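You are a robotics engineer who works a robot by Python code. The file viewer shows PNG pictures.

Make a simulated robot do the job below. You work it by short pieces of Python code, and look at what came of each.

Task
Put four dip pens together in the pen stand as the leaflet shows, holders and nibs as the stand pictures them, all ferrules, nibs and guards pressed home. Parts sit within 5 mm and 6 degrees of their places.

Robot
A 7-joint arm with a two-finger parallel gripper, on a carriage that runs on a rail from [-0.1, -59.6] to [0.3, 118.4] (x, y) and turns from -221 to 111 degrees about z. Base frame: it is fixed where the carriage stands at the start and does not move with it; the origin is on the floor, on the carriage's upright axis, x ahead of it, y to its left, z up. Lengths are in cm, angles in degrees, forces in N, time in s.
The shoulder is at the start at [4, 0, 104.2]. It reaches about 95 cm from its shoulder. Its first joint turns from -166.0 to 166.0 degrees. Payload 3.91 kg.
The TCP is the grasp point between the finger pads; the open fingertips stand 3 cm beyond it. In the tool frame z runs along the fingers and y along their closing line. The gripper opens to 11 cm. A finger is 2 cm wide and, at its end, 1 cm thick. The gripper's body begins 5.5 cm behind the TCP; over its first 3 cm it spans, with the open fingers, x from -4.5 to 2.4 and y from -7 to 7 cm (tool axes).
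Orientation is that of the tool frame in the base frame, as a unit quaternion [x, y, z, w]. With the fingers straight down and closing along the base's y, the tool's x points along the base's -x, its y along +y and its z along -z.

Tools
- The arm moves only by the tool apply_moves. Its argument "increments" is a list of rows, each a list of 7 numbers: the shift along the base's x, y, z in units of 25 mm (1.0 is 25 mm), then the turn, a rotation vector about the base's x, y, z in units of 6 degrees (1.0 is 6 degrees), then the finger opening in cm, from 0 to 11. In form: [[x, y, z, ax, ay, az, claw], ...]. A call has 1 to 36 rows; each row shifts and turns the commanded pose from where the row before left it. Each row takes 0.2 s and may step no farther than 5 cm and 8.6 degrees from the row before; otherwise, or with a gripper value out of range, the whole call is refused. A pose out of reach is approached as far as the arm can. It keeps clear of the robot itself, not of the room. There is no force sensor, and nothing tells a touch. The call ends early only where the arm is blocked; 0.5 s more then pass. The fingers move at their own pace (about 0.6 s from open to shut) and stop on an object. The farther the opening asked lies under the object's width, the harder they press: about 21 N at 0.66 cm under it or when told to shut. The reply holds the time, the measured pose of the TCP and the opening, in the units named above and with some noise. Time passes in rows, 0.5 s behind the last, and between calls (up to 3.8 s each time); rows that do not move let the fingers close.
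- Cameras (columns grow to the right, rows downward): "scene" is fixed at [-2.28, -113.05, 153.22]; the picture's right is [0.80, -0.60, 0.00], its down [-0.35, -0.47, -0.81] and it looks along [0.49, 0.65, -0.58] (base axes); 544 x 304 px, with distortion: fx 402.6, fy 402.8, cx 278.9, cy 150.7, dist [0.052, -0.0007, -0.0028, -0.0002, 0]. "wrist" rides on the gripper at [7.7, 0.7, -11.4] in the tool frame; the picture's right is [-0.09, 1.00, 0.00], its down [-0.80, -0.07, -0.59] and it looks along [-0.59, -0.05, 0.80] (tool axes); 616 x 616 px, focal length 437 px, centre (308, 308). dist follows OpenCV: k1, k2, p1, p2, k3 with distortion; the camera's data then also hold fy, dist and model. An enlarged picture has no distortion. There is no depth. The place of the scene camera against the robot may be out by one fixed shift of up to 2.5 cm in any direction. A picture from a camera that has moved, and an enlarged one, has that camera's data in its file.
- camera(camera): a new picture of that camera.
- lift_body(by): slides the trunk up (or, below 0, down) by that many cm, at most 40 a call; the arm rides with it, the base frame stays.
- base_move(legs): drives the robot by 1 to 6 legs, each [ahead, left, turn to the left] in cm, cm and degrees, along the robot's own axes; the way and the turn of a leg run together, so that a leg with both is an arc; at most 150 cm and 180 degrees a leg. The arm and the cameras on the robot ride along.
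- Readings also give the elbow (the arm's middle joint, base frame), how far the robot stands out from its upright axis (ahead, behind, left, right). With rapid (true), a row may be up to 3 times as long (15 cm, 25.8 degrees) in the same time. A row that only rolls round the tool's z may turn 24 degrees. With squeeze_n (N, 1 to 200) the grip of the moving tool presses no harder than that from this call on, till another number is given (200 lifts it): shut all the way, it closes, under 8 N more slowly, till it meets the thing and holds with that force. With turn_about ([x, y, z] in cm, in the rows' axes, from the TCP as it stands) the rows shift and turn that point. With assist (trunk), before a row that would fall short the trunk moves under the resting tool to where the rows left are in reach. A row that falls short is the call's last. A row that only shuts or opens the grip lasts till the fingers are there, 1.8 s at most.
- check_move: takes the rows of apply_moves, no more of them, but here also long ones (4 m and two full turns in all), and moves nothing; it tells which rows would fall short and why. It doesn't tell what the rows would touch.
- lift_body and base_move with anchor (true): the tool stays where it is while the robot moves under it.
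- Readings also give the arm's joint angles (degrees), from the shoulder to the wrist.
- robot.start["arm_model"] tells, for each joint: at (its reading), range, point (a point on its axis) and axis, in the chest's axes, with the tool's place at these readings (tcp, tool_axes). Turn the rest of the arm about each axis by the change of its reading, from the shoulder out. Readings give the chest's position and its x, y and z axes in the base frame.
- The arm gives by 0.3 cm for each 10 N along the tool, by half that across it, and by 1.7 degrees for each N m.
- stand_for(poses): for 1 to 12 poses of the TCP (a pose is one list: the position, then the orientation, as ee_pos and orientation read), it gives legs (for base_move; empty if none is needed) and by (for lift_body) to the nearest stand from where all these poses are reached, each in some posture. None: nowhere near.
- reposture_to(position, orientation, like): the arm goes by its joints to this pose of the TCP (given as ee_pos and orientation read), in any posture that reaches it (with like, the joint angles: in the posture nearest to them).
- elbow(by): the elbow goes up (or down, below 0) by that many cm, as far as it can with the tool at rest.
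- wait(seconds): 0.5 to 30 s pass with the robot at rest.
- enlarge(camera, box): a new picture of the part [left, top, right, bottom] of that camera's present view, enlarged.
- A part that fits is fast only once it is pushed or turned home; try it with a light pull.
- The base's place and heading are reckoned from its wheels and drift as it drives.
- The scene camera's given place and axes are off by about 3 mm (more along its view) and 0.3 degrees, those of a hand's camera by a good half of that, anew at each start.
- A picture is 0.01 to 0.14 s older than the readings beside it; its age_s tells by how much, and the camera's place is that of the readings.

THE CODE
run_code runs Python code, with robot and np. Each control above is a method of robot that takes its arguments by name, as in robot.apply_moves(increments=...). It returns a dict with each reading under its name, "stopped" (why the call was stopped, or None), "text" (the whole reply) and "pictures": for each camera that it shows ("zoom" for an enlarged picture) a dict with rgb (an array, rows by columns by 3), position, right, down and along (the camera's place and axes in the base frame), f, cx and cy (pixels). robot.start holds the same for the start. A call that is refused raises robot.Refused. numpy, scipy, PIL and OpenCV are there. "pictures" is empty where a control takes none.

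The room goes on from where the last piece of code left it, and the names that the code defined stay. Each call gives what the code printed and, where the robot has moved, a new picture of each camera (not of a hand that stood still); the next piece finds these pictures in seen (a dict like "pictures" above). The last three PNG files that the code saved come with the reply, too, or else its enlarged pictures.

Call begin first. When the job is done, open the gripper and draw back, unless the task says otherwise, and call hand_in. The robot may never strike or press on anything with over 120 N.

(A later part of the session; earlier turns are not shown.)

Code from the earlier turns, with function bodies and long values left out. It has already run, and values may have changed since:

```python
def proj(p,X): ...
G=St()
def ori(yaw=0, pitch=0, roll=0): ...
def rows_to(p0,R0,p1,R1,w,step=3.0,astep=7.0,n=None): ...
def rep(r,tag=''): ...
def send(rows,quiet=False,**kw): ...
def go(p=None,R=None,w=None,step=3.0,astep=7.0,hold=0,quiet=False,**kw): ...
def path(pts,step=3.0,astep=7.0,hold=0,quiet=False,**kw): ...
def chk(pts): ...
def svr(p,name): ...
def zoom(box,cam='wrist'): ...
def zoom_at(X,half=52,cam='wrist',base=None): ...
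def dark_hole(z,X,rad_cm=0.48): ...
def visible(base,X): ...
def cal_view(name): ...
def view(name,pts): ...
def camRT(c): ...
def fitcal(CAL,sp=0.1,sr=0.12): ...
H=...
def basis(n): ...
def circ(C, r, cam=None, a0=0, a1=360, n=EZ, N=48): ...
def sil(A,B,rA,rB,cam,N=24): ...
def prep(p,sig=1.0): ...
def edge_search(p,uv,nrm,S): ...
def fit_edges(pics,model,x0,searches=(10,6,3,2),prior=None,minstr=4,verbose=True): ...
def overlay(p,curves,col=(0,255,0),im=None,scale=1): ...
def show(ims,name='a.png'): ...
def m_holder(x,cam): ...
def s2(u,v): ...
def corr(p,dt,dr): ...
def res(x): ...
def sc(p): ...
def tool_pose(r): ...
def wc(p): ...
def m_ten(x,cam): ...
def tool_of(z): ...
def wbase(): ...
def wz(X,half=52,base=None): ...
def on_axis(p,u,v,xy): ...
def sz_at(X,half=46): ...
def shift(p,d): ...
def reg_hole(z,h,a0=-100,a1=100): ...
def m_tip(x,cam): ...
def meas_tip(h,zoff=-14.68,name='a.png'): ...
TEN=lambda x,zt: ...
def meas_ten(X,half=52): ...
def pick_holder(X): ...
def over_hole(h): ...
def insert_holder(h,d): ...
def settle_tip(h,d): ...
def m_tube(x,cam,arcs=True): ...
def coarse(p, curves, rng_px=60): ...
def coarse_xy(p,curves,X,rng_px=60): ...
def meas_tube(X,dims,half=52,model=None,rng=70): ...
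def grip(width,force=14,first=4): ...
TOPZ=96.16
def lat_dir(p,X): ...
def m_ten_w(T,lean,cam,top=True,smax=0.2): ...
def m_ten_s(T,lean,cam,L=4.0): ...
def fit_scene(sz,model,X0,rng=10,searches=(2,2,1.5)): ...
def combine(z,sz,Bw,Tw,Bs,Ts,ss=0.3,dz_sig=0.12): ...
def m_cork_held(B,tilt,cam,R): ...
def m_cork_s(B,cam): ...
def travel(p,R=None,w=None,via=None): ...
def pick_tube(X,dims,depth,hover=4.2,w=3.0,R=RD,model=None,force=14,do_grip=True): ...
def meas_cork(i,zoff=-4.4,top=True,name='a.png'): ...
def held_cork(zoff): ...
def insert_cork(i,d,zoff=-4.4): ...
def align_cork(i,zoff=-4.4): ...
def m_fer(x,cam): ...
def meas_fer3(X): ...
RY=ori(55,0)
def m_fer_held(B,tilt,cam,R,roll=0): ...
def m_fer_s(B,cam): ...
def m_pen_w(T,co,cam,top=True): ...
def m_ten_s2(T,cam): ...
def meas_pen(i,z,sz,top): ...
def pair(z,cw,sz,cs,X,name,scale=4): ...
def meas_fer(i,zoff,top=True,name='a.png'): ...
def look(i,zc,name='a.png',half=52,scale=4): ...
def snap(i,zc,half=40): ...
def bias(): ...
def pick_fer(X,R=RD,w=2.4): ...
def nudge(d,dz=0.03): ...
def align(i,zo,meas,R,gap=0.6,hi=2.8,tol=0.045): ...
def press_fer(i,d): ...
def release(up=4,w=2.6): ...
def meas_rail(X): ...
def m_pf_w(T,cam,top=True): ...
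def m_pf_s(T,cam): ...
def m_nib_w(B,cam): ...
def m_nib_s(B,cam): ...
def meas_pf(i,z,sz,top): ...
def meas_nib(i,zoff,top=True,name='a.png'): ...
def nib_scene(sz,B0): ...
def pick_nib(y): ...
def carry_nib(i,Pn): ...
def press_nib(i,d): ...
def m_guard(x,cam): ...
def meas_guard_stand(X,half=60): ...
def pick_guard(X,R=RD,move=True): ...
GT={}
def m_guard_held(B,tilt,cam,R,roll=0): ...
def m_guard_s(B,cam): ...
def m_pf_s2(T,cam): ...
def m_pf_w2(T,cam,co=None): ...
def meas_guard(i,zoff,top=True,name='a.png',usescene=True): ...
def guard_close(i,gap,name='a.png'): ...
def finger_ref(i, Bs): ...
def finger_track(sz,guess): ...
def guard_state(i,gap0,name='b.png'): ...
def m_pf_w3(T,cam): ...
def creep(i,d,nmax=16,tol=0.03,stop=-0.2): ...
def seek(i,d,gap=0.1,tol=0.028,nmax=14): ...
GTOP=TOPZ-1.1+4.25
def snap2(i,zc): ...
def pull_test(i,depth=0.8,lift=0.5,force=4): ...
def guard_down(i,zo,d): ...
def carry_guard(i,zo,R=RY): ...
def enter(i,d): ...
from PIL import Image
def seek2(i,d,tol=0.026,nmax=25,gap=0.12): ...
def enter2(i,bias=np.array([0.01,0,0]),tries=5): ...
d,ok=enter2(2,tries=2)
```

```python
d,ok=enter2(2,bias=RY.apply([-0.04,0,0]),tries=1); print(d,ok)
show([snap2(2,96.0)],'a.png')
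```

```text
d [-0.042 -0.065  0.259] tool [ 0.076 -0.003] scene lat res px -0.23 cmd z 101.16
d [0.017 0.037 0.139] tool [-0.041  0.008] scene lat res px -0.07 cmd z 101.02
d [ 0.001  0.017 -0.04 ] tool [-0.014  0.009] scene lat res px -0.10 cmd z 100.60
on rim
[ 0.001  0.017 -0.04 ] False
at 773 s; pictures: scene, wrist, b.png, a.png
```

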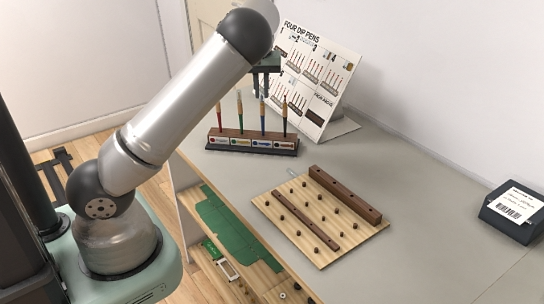

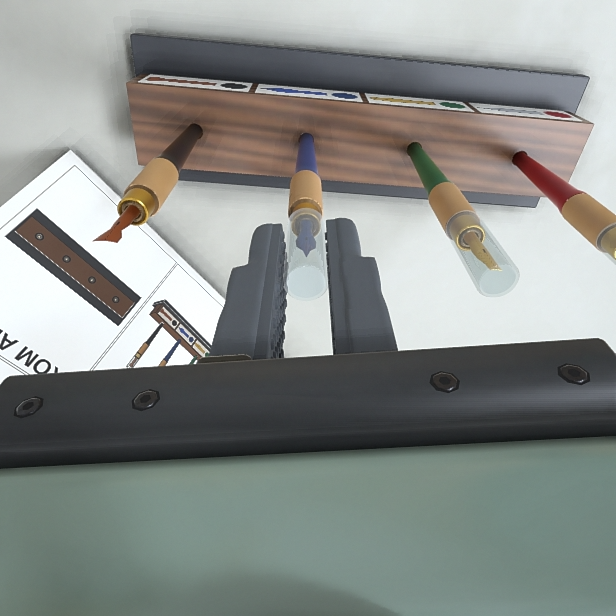

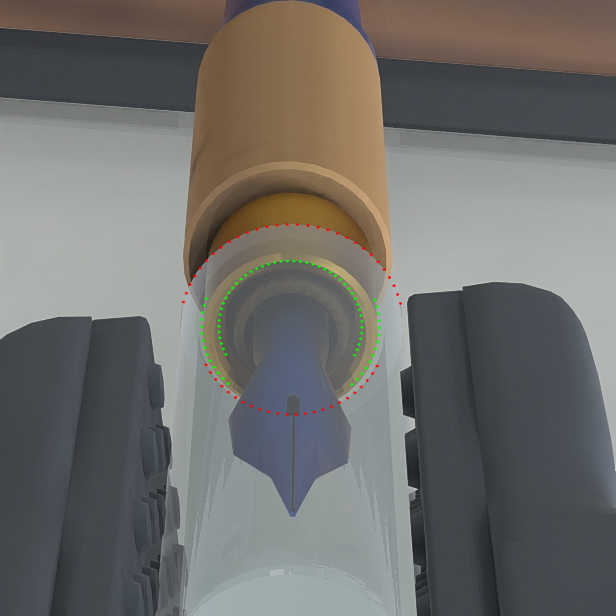

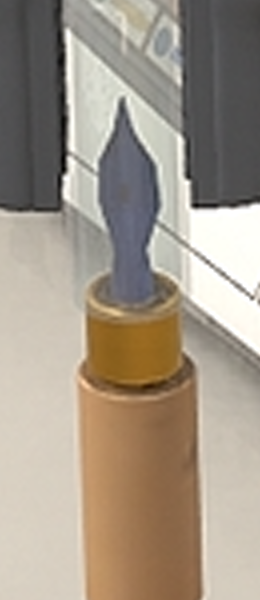

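```python
T=np.r_[H[2][:2],TOPZ]
zw=wz(T,half=22)
zs=sz_at(T,half=46)
Image.fromarray(zw['rgb']).resize((1232,1232),Image.BICUBIC).save('a.png')
u=proj(zs,T); print(u)
u=np.array(u).ravel().astype(int)
Image.fromarray(zs['rgb'][u[1]-40:u[1]+40,u[0]-40:u[0]+40]).resize((960,960),Image.BICUBIC).save('b.png')
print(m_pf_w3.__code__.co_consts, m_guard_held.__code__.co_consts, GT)
```

```text
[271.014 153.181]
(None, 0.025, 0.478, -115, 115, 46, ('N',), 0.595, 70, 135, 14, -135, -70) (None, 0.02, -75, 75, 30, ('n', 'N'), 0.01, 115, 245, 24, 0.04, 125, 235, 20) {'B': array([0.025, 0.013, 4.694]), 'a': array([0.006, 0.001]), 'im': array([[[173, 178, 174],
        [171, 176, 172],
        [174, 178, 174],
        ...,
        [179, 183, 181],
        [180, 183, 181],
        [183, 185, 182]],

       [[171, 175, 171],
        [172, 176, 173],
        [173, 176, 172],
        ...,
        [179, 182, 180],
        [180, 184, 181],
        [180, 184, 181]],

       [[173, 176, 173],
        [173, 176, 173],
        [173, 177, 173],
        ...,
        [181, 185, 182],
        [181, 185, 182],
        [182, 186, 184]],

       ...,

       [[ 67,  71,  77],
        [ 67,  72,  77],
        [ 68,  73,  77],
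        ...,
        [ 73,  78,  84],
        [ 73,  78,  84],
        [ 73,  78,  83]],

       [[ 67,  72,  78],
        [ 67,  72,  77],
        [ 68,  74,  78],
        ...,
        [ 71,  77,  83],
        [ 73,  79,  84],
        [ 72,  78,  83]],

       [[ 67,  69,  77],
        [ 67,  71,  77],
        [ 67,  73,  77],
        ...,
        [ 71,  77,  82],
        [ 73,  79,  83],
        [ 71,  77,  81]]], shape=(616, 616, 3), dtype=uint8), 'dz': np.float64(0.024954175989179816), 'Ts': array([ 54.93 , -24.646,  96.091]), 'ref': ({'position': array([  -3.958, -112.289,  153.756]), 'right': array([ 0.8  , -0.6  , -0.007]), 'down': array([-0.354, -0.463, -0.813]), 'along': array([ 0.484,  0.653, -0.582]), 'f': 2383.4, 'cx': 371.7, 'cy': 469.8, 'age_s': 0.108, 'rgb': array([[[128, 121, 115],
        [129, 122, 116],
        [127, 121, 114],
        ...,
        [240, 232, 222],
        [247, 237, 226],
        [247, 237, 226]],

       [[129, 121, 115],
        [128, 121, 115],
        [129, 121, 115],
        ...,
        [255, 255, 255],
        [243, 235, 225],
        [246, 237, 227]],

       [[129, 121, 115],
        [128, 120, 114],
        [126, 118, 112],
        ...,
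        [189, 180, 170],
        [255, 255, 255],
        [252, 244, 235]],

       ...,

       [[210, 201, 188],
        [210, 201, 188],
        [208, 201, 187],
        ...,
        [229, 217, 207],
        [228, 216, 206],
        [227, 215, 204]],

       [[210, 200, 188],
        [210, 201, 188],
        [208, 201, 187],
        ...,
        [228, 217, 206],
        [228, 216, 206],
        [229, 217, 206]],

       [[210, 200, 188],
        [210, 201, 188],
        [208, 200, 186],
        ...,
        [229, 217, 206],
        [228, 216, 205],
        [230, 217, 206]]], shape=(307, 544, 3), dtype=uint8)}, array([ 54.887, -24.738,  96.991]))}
at 773 s; pictures: a.png, b.png
```

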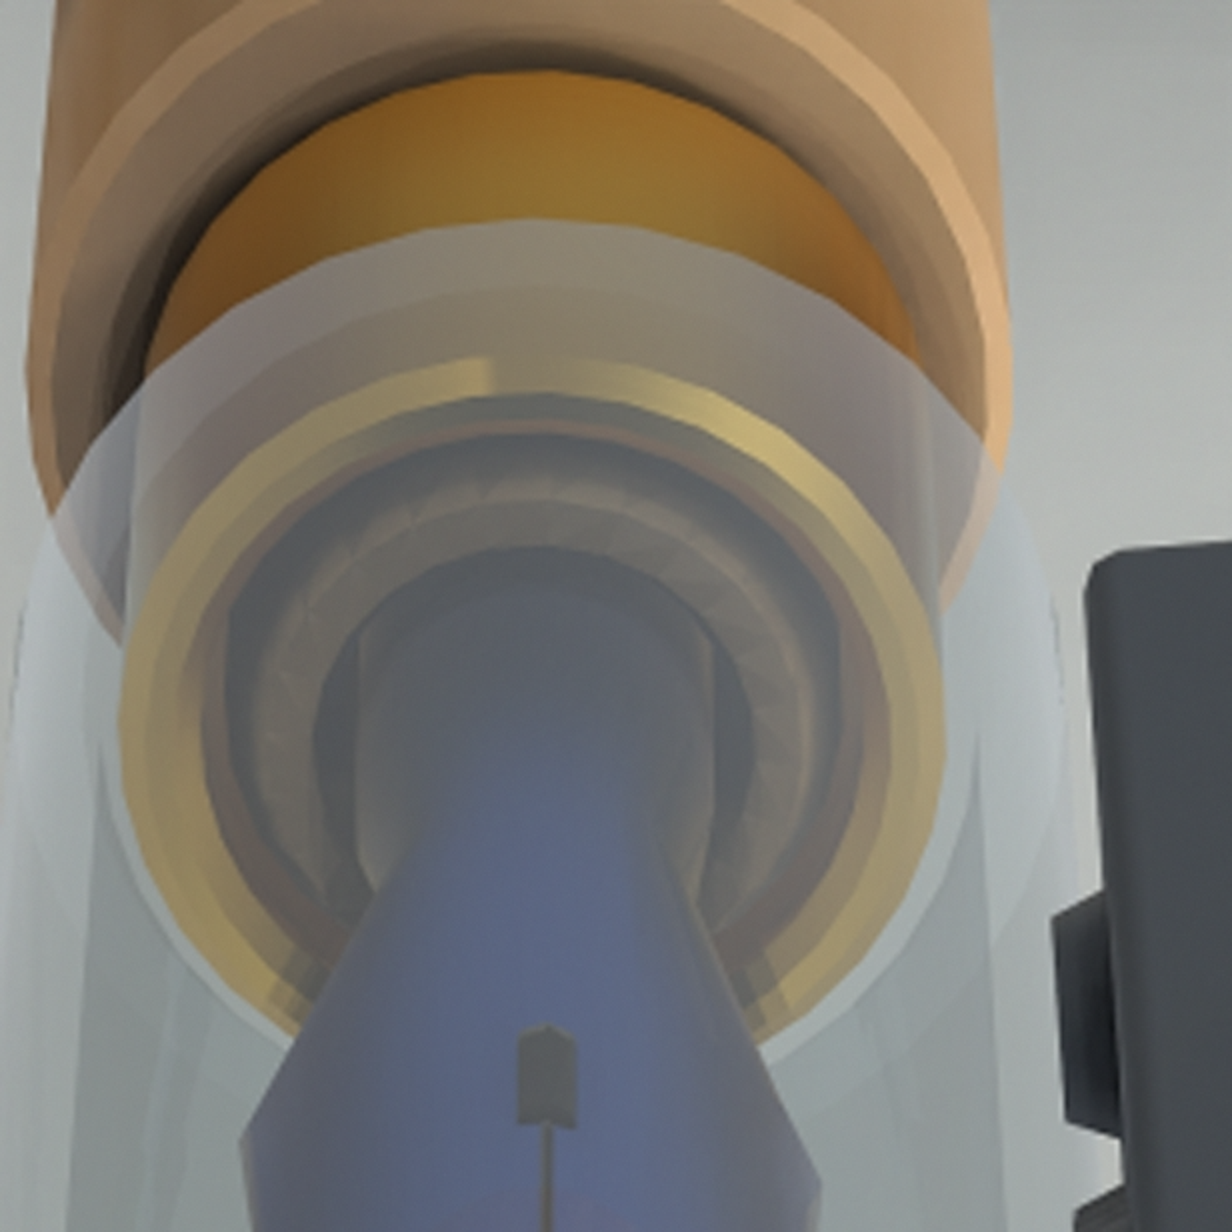

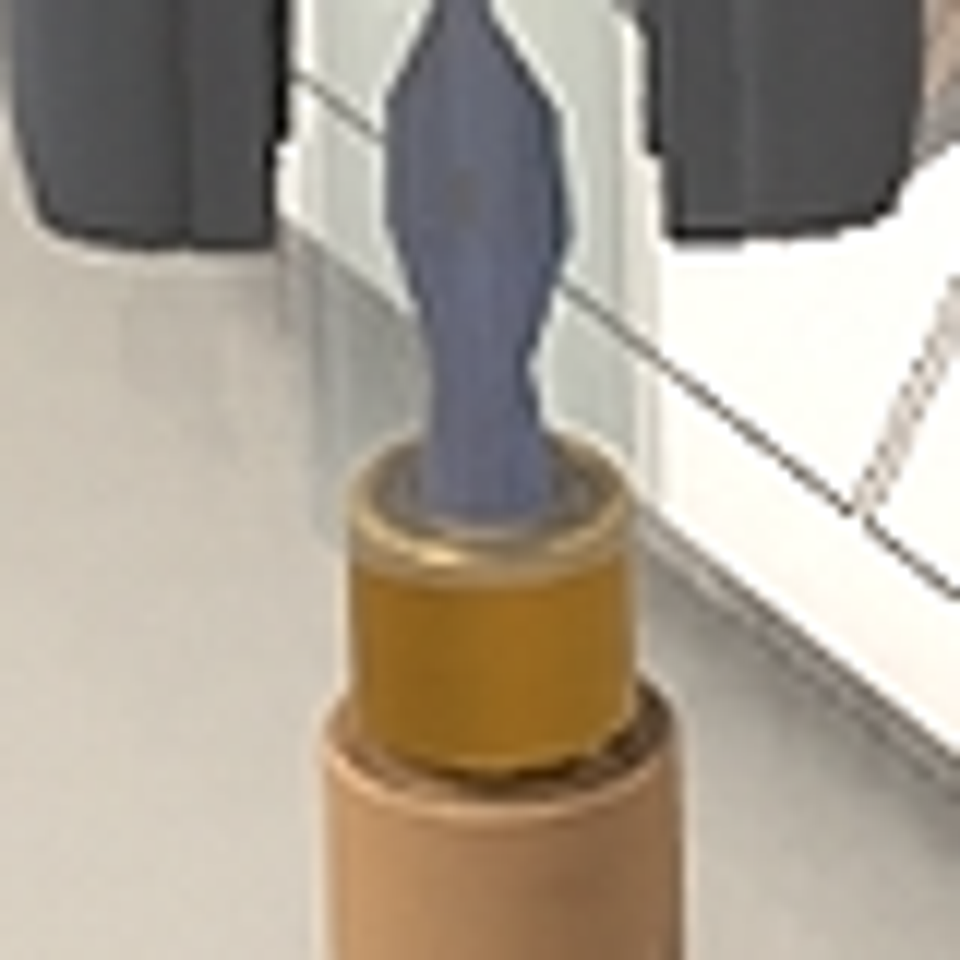

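```python
d=guard_state(2,-0.1)
show([snap2(2,96.0)],'a.png')
```

```text
d [ 0.003  0.019 -0.04 ] tool [-0.017  0.009] scene lat res px -0.08 cmd z 100.60
at 773 s; pictures: b.png, a.png
```

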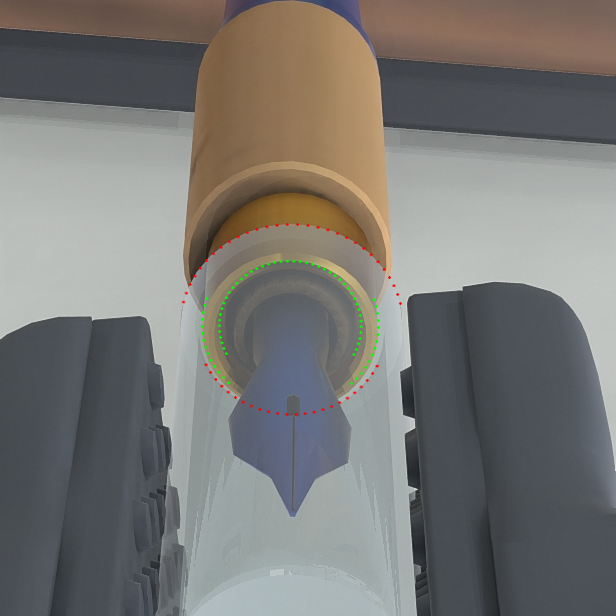

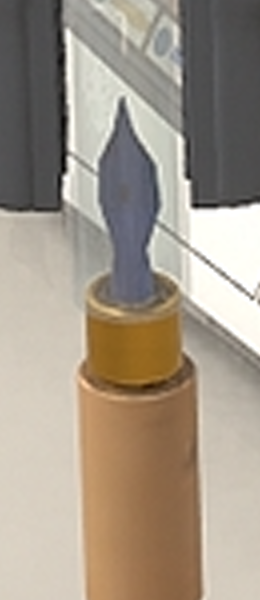

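```python
from scipy import ndimage as ndi
def gradmaps(rgb,s=1.2):
    a=rgb.astype(float)
    gx=np.stack([ndi.gaussian_filter(a[...,c],s,order=(0,1)) for c in range(3)],-1)
    gy=np.stack([ndi.gaussian_filter(a[...,c],s,order=(1,0)) for c in range(3)],-1)
    return gx,gy
def ringpts(C,r,angs,ex):
    ey=np.cross([0,0,1],ex); a=np.radians(angs)
    return np.asarray(C)+r*(np.cos(a)[:,None]*ex+np.sin(a)[:,None]*ey)
def P2(z,X):
    X=np.atleast_2d(X)-z['position']; w=X@z['along']
    return np.stack([z['cx']+z['f']*(X@z['right'])/w, z['cy']+z['f']*(X@z['down'])/w],-1)
def ringscore(z,gm,C,r,angs,ex,cap=6):
    p=P2(z,ringpts(C,r,angs,ex)); q=P2(z,ringpts(C,r,angs+1,ex)); t=q-p; t/=np.linalg.norm(t,axis=1)[:,None]
    n=np.stack([t[:,1],-t[:,0]],-1)
    g=np.stack([ndi.map_coordinates(gm[0][...,c],[p[:,1],p[:,0]],order=1)*n[:,0]+ndi.map_coordinates(gm[1][...,c],[p[:,1],p[:,0]],order=1)*n[:,1] for c in range(3)],-1)
    return np.mean(np.sqrt(np.minimum(np.linalg.norm(g,axis=1),cap*4)))
ex=RY.apply([1,0,0]); ey=RY.apply([0,1,0])
zw=wz(T,half=26); gm=gradmaps(zw['rgb'])
from scipy.optimize import minimize
def fitring(z,gm,C0,r,angs,free_r=False,span=0.25):
    best=[]
    for a in np.arange(-span,span,0.01):
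        for b in np.arange(-0.1,0.1,0.02):
            best.append((ringscore(z,gm,C0+a*ex+b*ey,r,angs,ex),a,b))
    best.sort(reverse=True)
    f=lambda v:-ringscore(z,gm,C0+v[0]*ex+v[1]*ey,r,angs,ex)
    o=minimize(f,best[0][1:],method='Nelder-Mead',options=dict(initial_simplex=np.array(best[0][1:])+np.array([[0,0],[.01,0],[0,.01]])))
    return o.x,-o.fun
T0=np.r_[54.89,-24.72,TOPZ]
print('sil', fitring(zw,gm,T0-[0,0,0.04],0.595,np.r_[np.arange(75,141,3),np.arange(-140,-74,3)]))
print('bottom', fitring(zw,gm,T0-[0,0,1.05],0.595,np.arange(-55,56,3)))
print('guard', fitring(zw,gm,T0,0.755,np.arange(-65,66,3)))
```

```text
sil (array([-0.273, -0.066]), np.float64(3.6123382115161333))
bottom (array([-0.28 , -0.067]), np.float64(4.1359127644216285))
guard (array([-0.209, -0.051]), np.float64(4.267354347001473))
at 773 s; pictures: 1705_zoom.png
```

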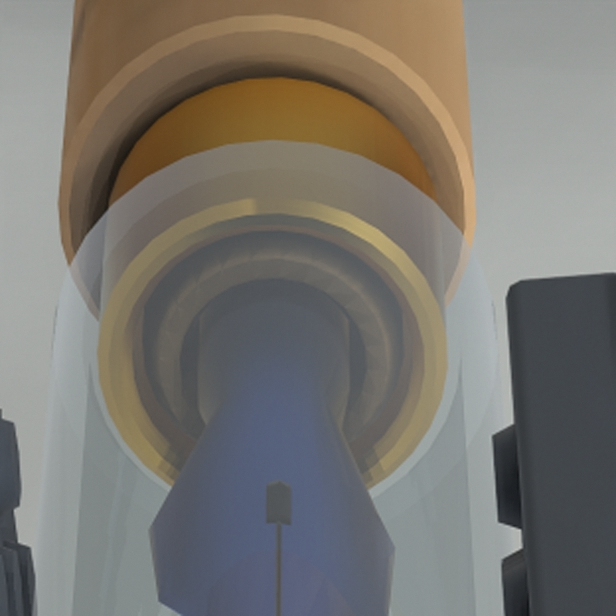

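```python
import io,contextlib
def gs2(i,gap0,dzb=0.05):
    with contextlib.redirect_stdout(io.StringIO()):
        d0=guard_state(i,gap0)
    gap=d0[2]+dzb
    Tn=np.r_[H[i][:2],TOPZ]
    z=wz(Tn,half=28); gm=gradmaps(z['rgb'])
    tp=tool_of(z); 
    if isinstance(tp,tuple): tp0,Rt=tp[0],tp[1]
    else: tp0,Rt=tp,G.R
    B=tp0+Rt.apply(GT['B'])
    g,sg=fitring(z,gm,B,0.755,np.arange(-65,66,3),span=0.08)
    Bm=B+g[0]*ex+g[1]*ey
    F0=Bm-[0,0,gap]
    a,sa=fitring(z,gm,F0-[0,0,0.04],0.595,np.r_[np.arange(75,141,3),np.arange(-140,-74,3)],span=0.2)
    b,sb=fitring(z,gm,F0-[0,0,1.05],0.595,np.arange(-55,56,3),span=0.2)
    v=-(a+b)/2 if np.linalg.norm(a-b)<0.04 else -a
    d=v[0]*ex+v[1]*ey+[0,0,gap]
    print('tool d',np.round(v,3),'gap %.3f'%gap,'sil/bot',np.round(-a,3),np.round(-b,3),'g',np.round(g,3),'cmd z %.2f'%G.p[2])
    show([z],'b.png')
    return d
def enter3(i,tries=3,dzb=0.05,lift=0.45):
    for t in range(tries):
        go(G.p+[0,0,lift],step=0.25,hold=5,quiet=True); lift=0.45
        d=gs2(i,0.12,dzb)
        est=[G.p-d+[0,0,0.16]]
        for k in range(14):
            if np.linalg.norm(d[:2])<0.028 and 0.03<d[2]<0.32: break
            tgt=np.mean(est[-6:],0); a=np.random.rand()*2*np.pi
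            go(tgt+[0.08*np.cos(a),0.08*np.sin(a),0.25],step=0.4,hold=1,quiet=True)
            go(tgt,step=0.3,hold=5,quiet=True)
            d=gs2(i,0.12,dzb); est.append(G.p-d+[0,0,0.16])
        go(G.p+[0,0,-0.24-d[2]],step=0.5,hold=4,quiet=True)
        d=gs2(i,-0.22,dzb)
        if d[2]<-0.11: return d,True
        print('on rim')
    return d,False
print(gs2(2,-0.05))
```

```text
tool d [0.066 0.014] gap 0.003 sil/bot [0.059 0.013] [0.073 0.014] g [-0.005 -0.002] cmd z 100.60
[-0.049 -0.046  0.003]
at 773 s; pictures: b.png
```

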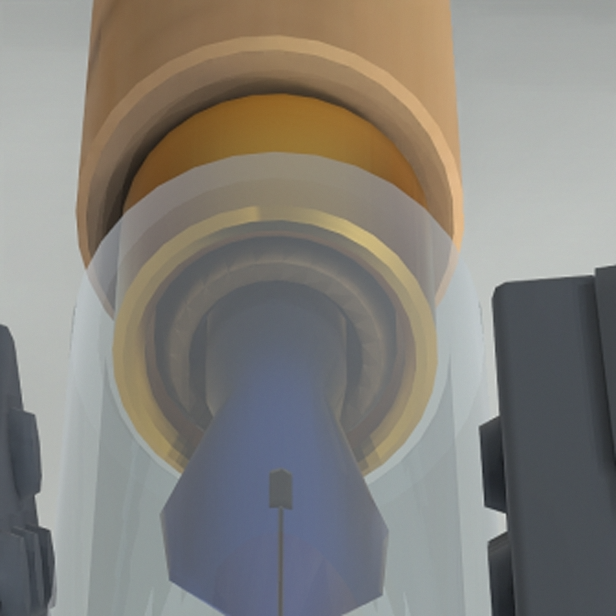

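```python
d,ok=enter3(2,tries=2); print(d,ok)
show([snap2(2,96.0)],'a.png')
```

```text
tool d [-0.034  0.023] gap 0.167 sil/bot [-0.047  0.021] [-0.021  0.024] g [-0.006  0.001] cmd z 101.05
tool d [-0.027  0.032] gap 0.173 sil/bot [-0.039  0.03 ] [-0.014  0.033] g [-0.006  0.001] cmd z 101.04
tool d [ 0.015 -0.033] gap 0.118 sil/bot [ 0.004 -0.033] [ 0.027 -0.032] g [-0.007  0.   ] cmd z 101.04
tool d [ 0.009 -0.04 ] gap 0.189 sil/bot [-0.003 -0.042] [ 0.021 -0.038] g [-0.007  0.001] cmd z 101.05
tool d [-0.071 -0.043] gap 0.241 sil/bot [-0.08  -0.043] [-0.062 -0.042] g [-0.007  0.   ] cmd z 101.04
tool d [ 0.013 -0.036] gap 0.212 sil/bot [ 0.    -0.038] [ 0.026 -0.035] g [-0.006  0.   ] cmd z 101.03
tool d [ 0.044 -0.058] gap 0.124 sil/bot [ 0.031 -0.059] [ 0.056 -0.057] g [-0.006  0.001] cmd z 101.02
tool d [-0.052 -0.008] gap 0.091 sil/bot [-0.065 -0.009] [-0.04  -0.007] g [-0.006 -0.   ] cmd z 101.02
tool d [0.044 0.091] gap 0.167 sil/bot [0.032 0.089] [0.056 0.092] g [-0.007  0.002] cmd z 101.03
tool d [-0.055 -0.024] gap 0.173 sil/bot [-0.067 -0.025] [-0.043 -0.023] g [-0.007  0.001] cmd z 101.02
tool d [-0.037 -0.026] gap 0.230 sil/bot [-0.046 -0.027] [-0.027 -0.025] g [-0.006  0.002] cmd z 101.02
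tool d [ 0.047 -0.032] gap 0.151 sil/bot [ 0.035 -0.033] [ 0.059 -0.031] g [-0.007  0.001] cmd z 101.02
tool d [0.052 0.009] gap 0.161 sil/bot [0.04  0.008] [0.063 0.01 ] g [-0.006  0.   ] cmd z 101.02
tool d [-0.044  0.006] gap 0.201 sil/bot [-0.053  0.005] [-0.035  0.007] g [-0.007  0.001] cmd z 101.02
tool d [-0.062 -0.007] gap 0.120 sil/bot [-0.074 -0.009] [-0.05  -0.006] g [-0.007  0.   ] cmd z 101.00
tool d [-0.05  -0.009] gap -0.034 sil/bot [-0.065 -0.011] [-0.035 -0.008] g [-0.006  0.004] cmd z 100.64
on rim
tool d [ 0.061 -0.079] gap 0.193 sil/bot [ 0.051 -0.081] [ 0.072 -0.078] g [-0.007  0.001] cmd z 101.09
tool d [0.003 0.019] gap 0.151 sil/bot [-0.009  0.018] [0.014 0.02 ] g [-0.006  0.001] cmd z 101.06
tool d [-0.025  0.024] gap -0.221 sil/bot [-0.035  0.022] [-0.015  0.025] g [-0.006  0.002] cmd z 100.67
[-0.005  0.034 -0.221] True
at 806 s; pictures: scene, wrist, b.png, a.png
```

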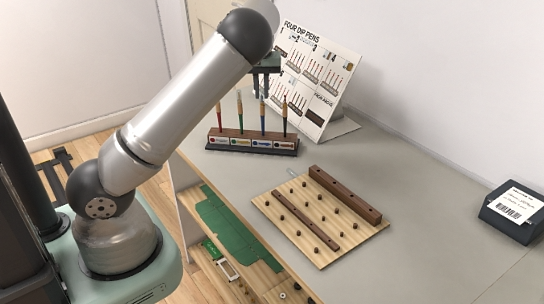

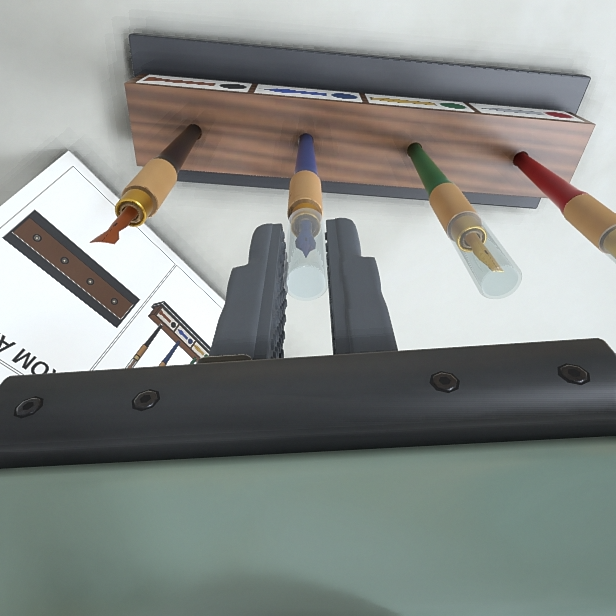

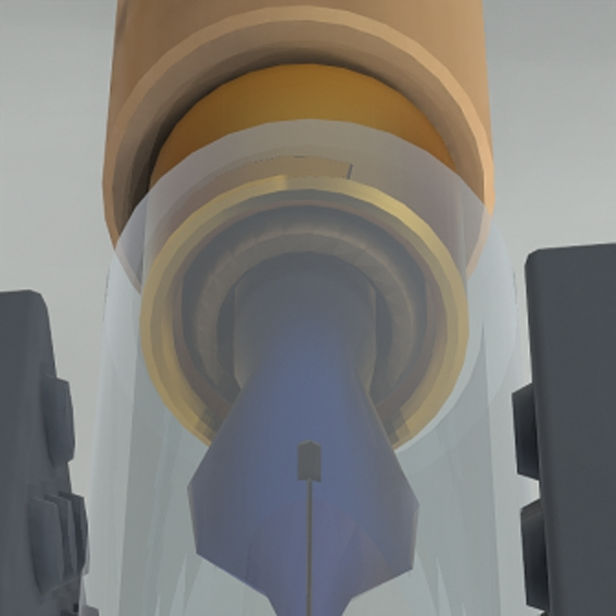

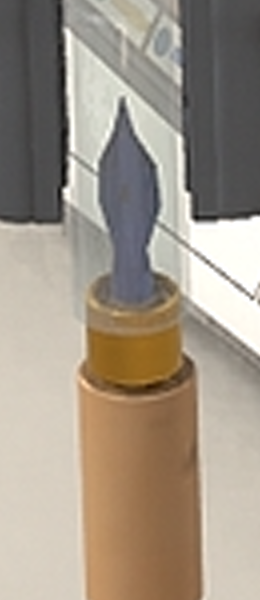

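```python
go(G.p+[0,0,-0.18],step=0.2,hold=4,quiet=True)
d=gs2(2,-0.4)
ims=[snap2(2,96.0)]
go(w=2.4,hold=6,quiet=True)
ims.append(snap2(2,96.0))
ims.append(snap2(1,96.0))
ims.append(snap2(0,96.0))
show(ims,'a.png')
show([wz(np.r_[H[2][:2],95.6],half=28)],'b.png')
```

```text
tool d [0.001 0.038] gap -0.374 sil/bot [-0.008  0.036] [0.009 0.041] g [-0.006  0.   ] cmd z 100.49
at 809 s; pictures: scene, wrist, a.png, b.png
```

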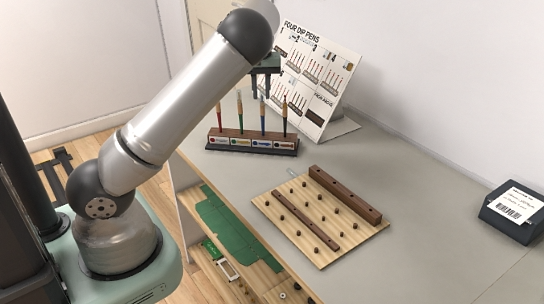

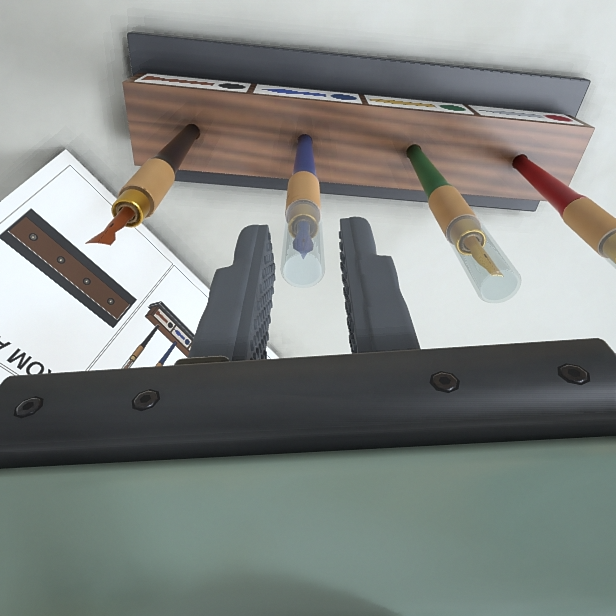

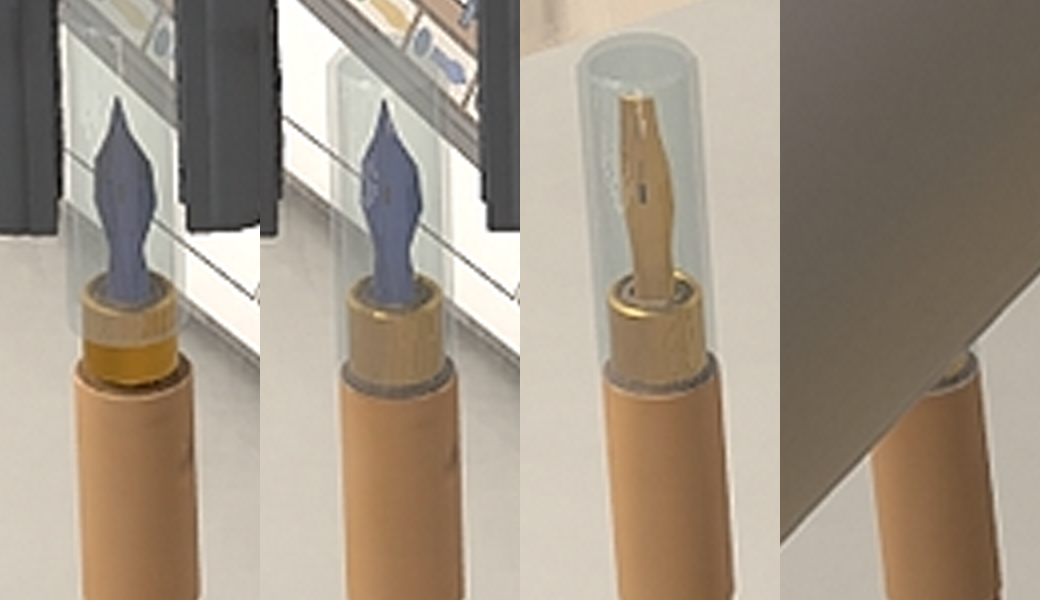

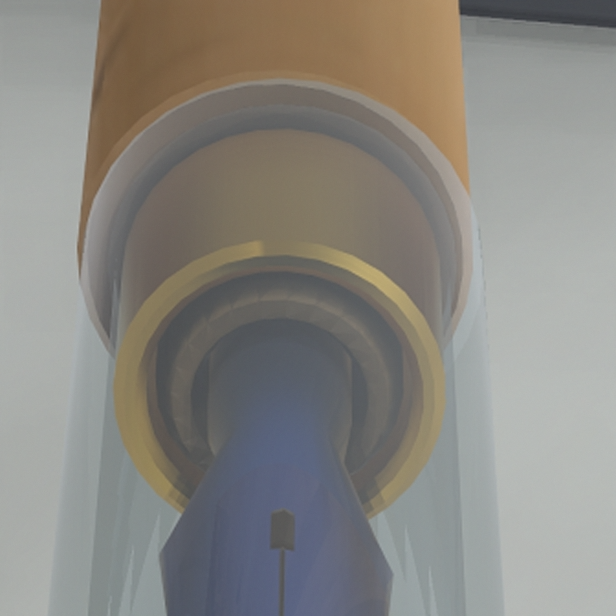

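```python
def sview(i,zc=96.5,half=46,w=34,h=60,sc=6):
    X=np.r_[H[i][:2],zc]; z=sz_at(X,half); u=P2(z,X)[0]
    import cv2
    M=np.array([[sc,0,w*sc-u[0]*sc],[0,sc,h*sc-u[1]*sc]],float)
    return cv2.warpAffine(z['rgb'],M,(2*w*sc,2*h*sc),flags=cv2.INTER_CUBIC)
go([G.p[0],G.p[1],GTOP+3.0+1.0],step=1.0,hold=2,quiet=True)
go(w=0,hold=4,squeeze_n=21)
ims=[sview(2,w=24)]
go([G.p[0],G.p[1],GTOP+3.0+0.2],step=0.3,hold=4)
ims.append(sview(2,w=24))
go(G.p+[0,0,-0.5],step=0.05,hold=8)
ims.append(sview(2,w=24))
show(ims,'a.png')
```

```text
t 811.5 pos [ 54.9  -24.53 103.17] err [-0.134 -0.177 -0.14 ] rot err [ 0.05 -0.1   0.03] w 0.0 J [18.4, 46.9, 69.1, 87.2, -44.4, 76.8, -0.2] chest z 104.23 
 t 813.0 pos [ 54.85 -24.53 102.52] err [-0.184 -0.177  0.01 ] rot err [ 0.05 -0.1   0.03] w 0.0 J [18.4, 47.2, 68.7, 87.9, -44.7, 75.9, 0.1] chest z 104.23 
 t 816.7 pos [ 54.87 -24.62 102.3 ] err [-0.164 -0.267  0.29 ] rot err [ 0.21 -0.15  0.13] w 0.0 J [18.4, 47.2, 68.6, 88.0, -44.8, 75.6, 0.1] chest z 104.24
at 817 s; pictures: scene, wrist, a.png
```

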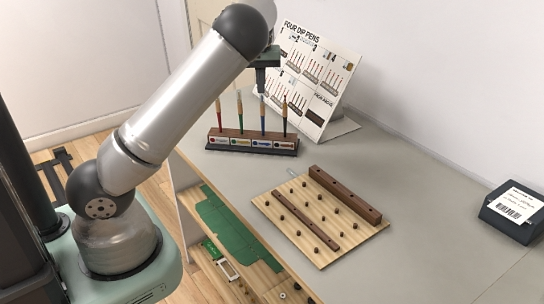

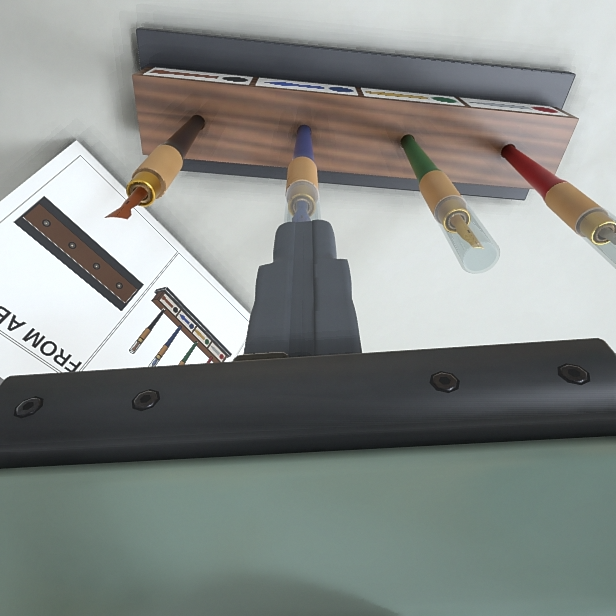

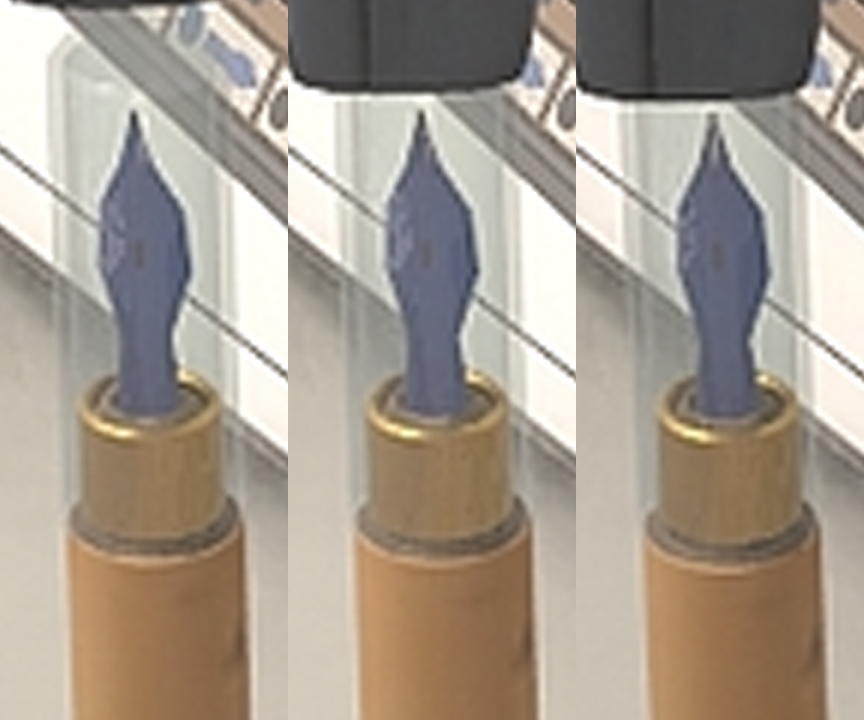

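```python
ims=[sview(2,w=24)]
go(G.p+[0,0,-0.5],step=0.07,hold=6)
ims.append(sview(2,w=24))
go(G.p+[0,0,-0.5],step=0.07,hold=10)
ims.append(sview(2,w=24))
show(ims,'a.png')
```

```text
t 819.6 pos [ 54.85 -24.65 102.26] err [-0.184 -0.297  0.75 ] rot err [ 0.31 -0.35  0.03] w 0.0 J [18.4, 47.1, 68.5, 88.2, -44.8, 75.3, 0.1] chest z 104.29 
 t 823.3 pos [ 54.85 -24.48 102.27] err [-0.184 -0.127  1.26 ] rot err [ 0.37 -0.46  0.03] w 0.0 J [18.3, 47.1, 68.3, 88.2, -44.9, 75.1, 0.2] chest z 104.29
at 823 s; pictures: scene, wrist, a.png
```

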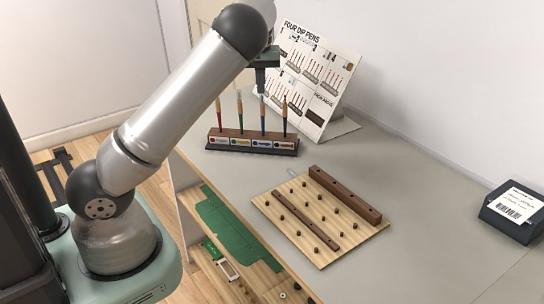

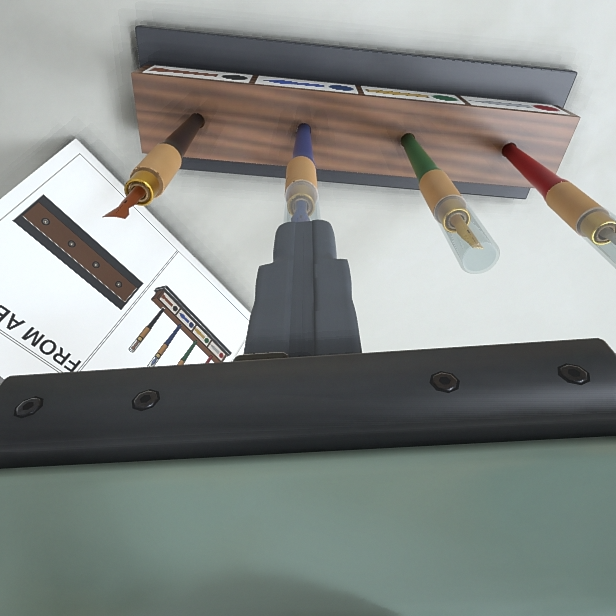

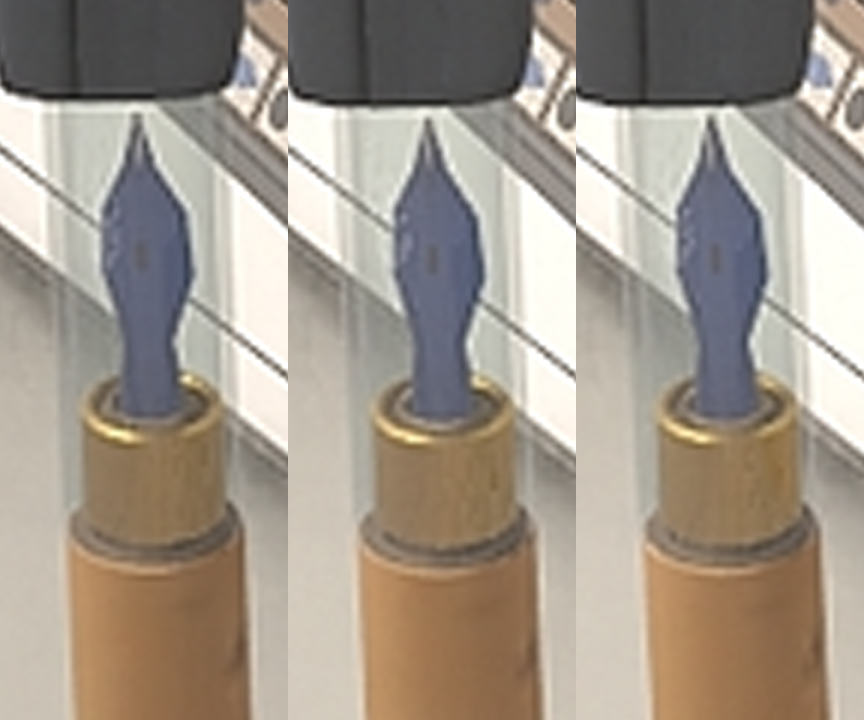

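```python
go(G.p+[0,0,2.2],step=0.25,hold=3,quiet=True)
ims=[sview(2,w=24)]
go(w=3.0,hold=4,quiet=True)
Xm,tp,im=meas_guard_stand(np.r_[H[2][:2],GTOP]); print(Xm,tp,G.p)
show(ims+[im],'a.png')
```

```text
fit [ 54.974 -24.712] med|r| 0.33 n 91/92
[ 54.974 -24.712  99.31 ] [ 54.898 -24.589 103.217] [ 55.034 -24.353 103.21 ]
at 827 s; pictures: scene, wrist, a.png
```

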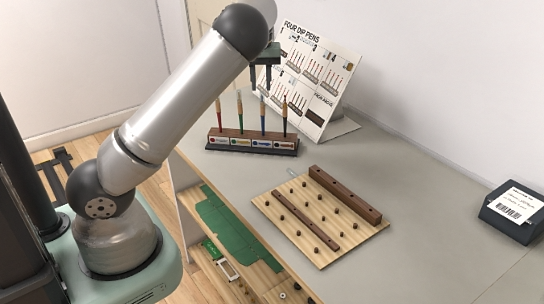

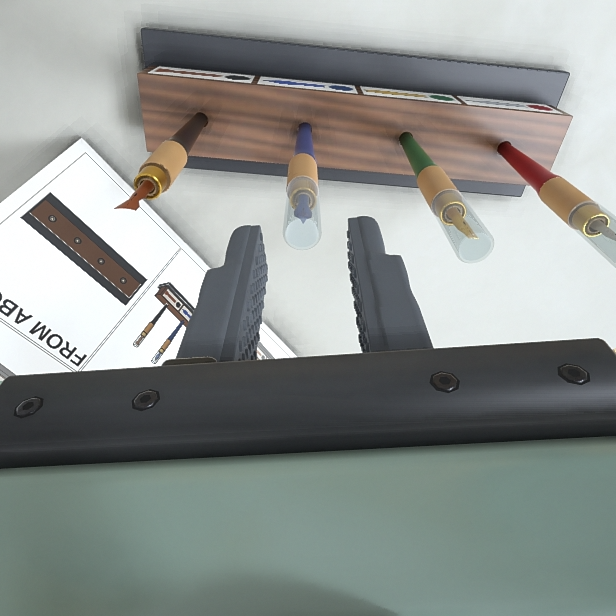

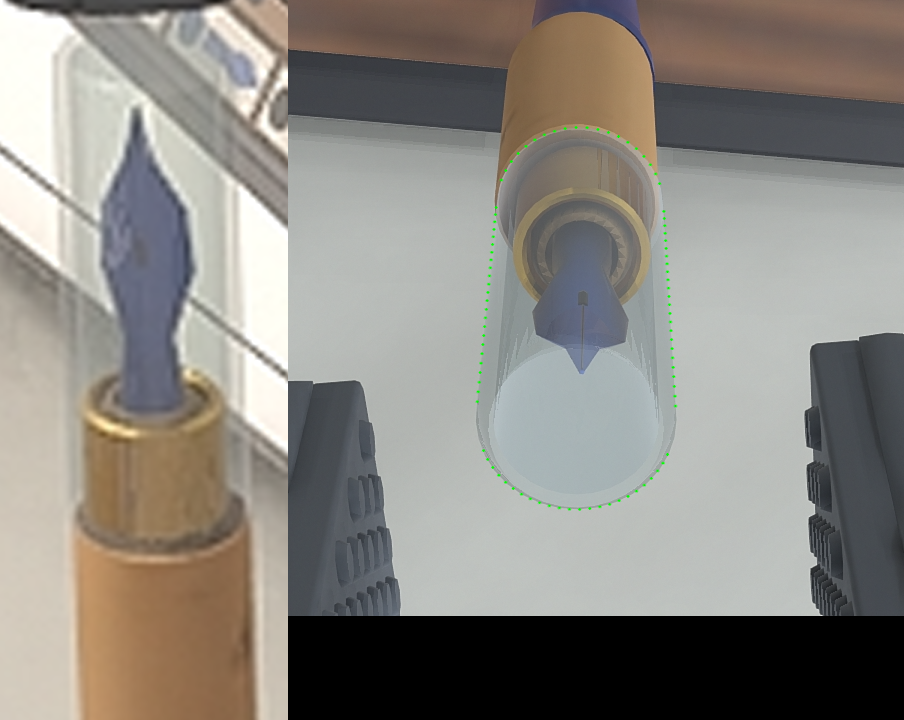

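```python
import traceback
try:
    pull_test(2,depth=0.8,lift=0.4,force=3)
except Exception: traceback.print_exc()
print(G.p,G.w)
```

```text
fit [ 54.972 -24.713] med|r| 0.26 n 92/92
[ 0.074 -0.124 -3.897]
 t 833.2 pos [ 54.81 -24.71 101.46] err [-0.276 -0.27  -0.05 ] rot err [ 0.11 -0.2   0.03] w 1.49 J [18.6, 47.9, 68.4, 88.7, -45.5, 74.9, 0.4] chest z 104.35 
 t 834.9 pos [ 54.79 -24.71 101.79] err [-0.296 -0.27  -0.12 ] rot err [ 0.11 -0.2   0.03] w 1.49 J [18.6, 47.6, 68.6, 88.5, -45.3, 75.2, 0.3] chest z 104.35 
 t 836.6 pos [ 54.93 -24.76 101.5 ] err [-0.156 -0.32   0.04 ] rot err [ 0.11 -0.2   0.03] w 1.49 J [18.5, 47.8, 68.3, 88.8, -45.4, 74.8, 0.4] chest z 104.35 
[ 55.086 -24.44  101.46 ] 0.0
at 837 s; pictures: scene, wrist, a.png
```

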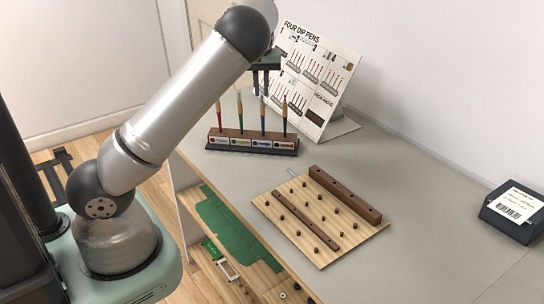

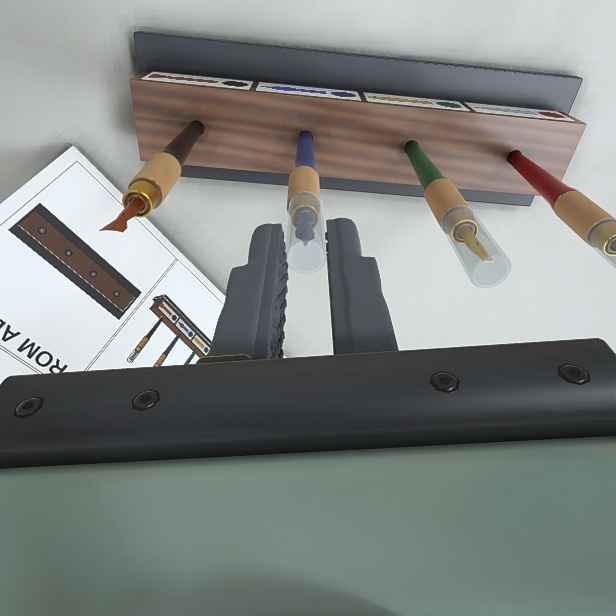

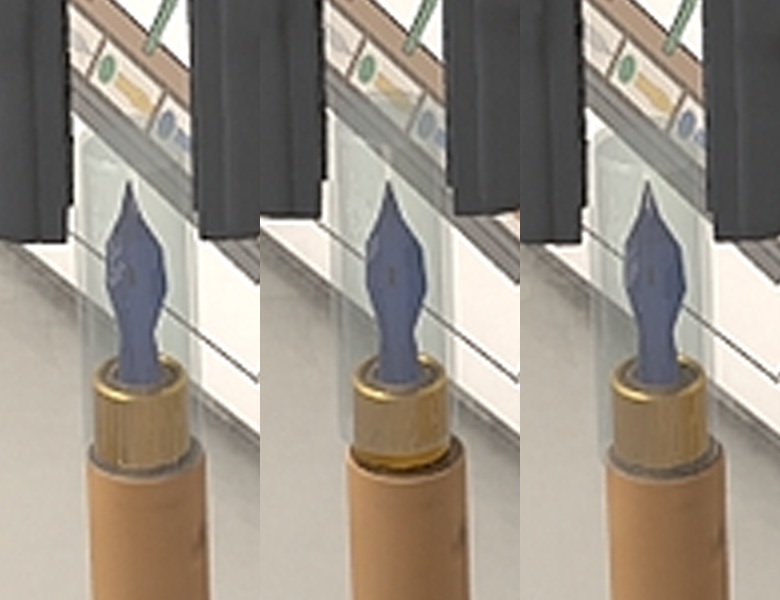

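```python
go(w=2.6,hold=4,quiet=True)
go(G.p+[0,0,4.0],step=1.5,hold=1,quiet=True)
go([52.0,-21.0,107.5],R=RY,hold=4)
print(TEN(0), TEN(2))
```

```text
t 840.3 pos [ 51.81 -21.22 107.38] err [-0.19 -0.22 -0.12] rot err [ 0.15 -0.05  0.03] w 2.57 J [16.0, 42.9, 71.7, 86.6, -41.0, 80.0, 3.0] chest z 104.33 
Traceback (most recent call last):
  File "code145", line 4, in <module>
    print(TEN(0), TEN(2))
          ~~~^^^
TypeError: <lambda>() missing 1 required positional argument: 'zt'
at 840 s; pictures: scene, wrist
```

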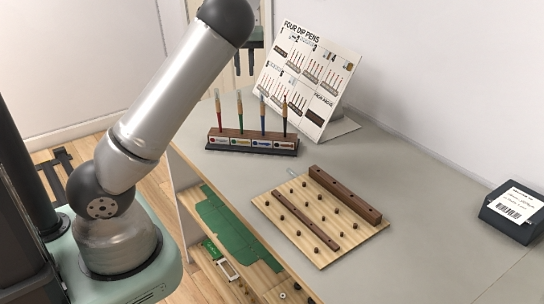

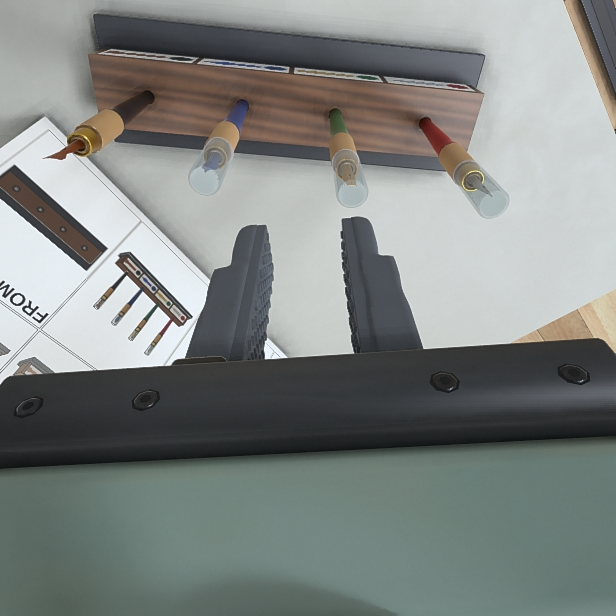

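```python
print(ori(0,25,0).apply([0,0,1]), ori(0,-25,0).apply([0,0,1]))
Rv=ori(0,30,0) if ori(0,30,0).apply([0,0,1])[0]>0 else ori(0,-30,0)
print(chk([([52,-21,112],RY),([56,-16,112],Rv)]))
go([52,-21,112],quiet=True)
go([56,-16,112],R=Rv,hold=4)
```

```text
[ 0.423  0.    -0.906] [-0.423  0.    -0.906]
every row is in reach
None
 t 843.8 pos [ 55.83 -16.19 112.05] err [-0.17 -0.19  0.05] rot err [ 0.25 -0.02 -0.05] w 2.57 J [2.8, 28.3, 54.5, 90.5, -52.6, 58.7, 67.4] chest z 104.5
at 844 s; pictures: scene, wrist
```

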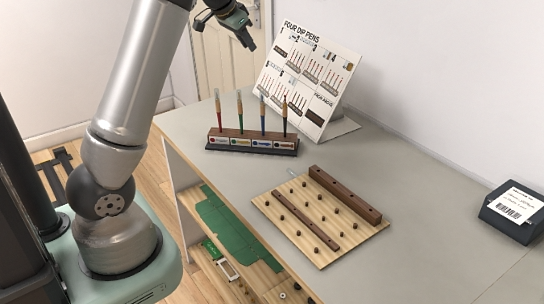

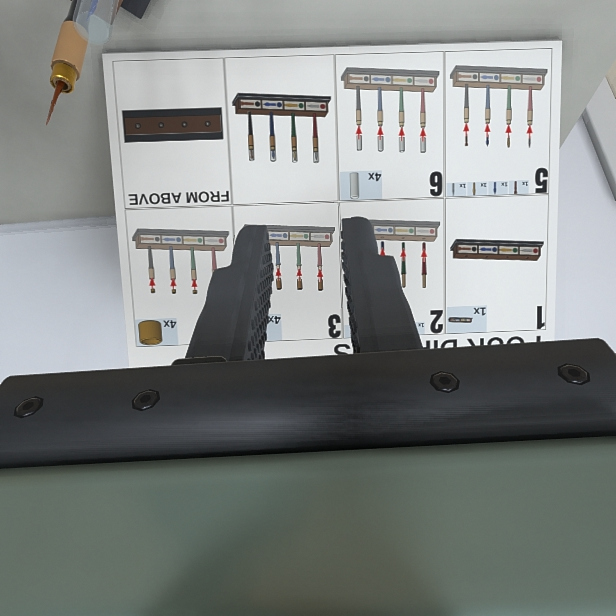

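```python
LF={}
for nm,box in dict(fin=[238,85,338,185],s6=[338,62,446,170],s6b=[335,110,435,210],s5=[445,60,555,170],s4=[125,220,235,330],fer=[120,290,190,360]).items():
    LF[nm]=robot.enlarge(camera='wrist',box=box)['pictures']['zoom']
def big(nm,fn,s=2):
    Image.fromarray(LF[nm]['rgb'][::-1,::-1]).resize((616*s,616*s),Image.BICUBIC).save(fn)
big('fin','a.png'); big('s6b','b.png'); big('fer','c.png',1)
```

```text
at 844 s; pictures: a.png, b.png, c.png
```

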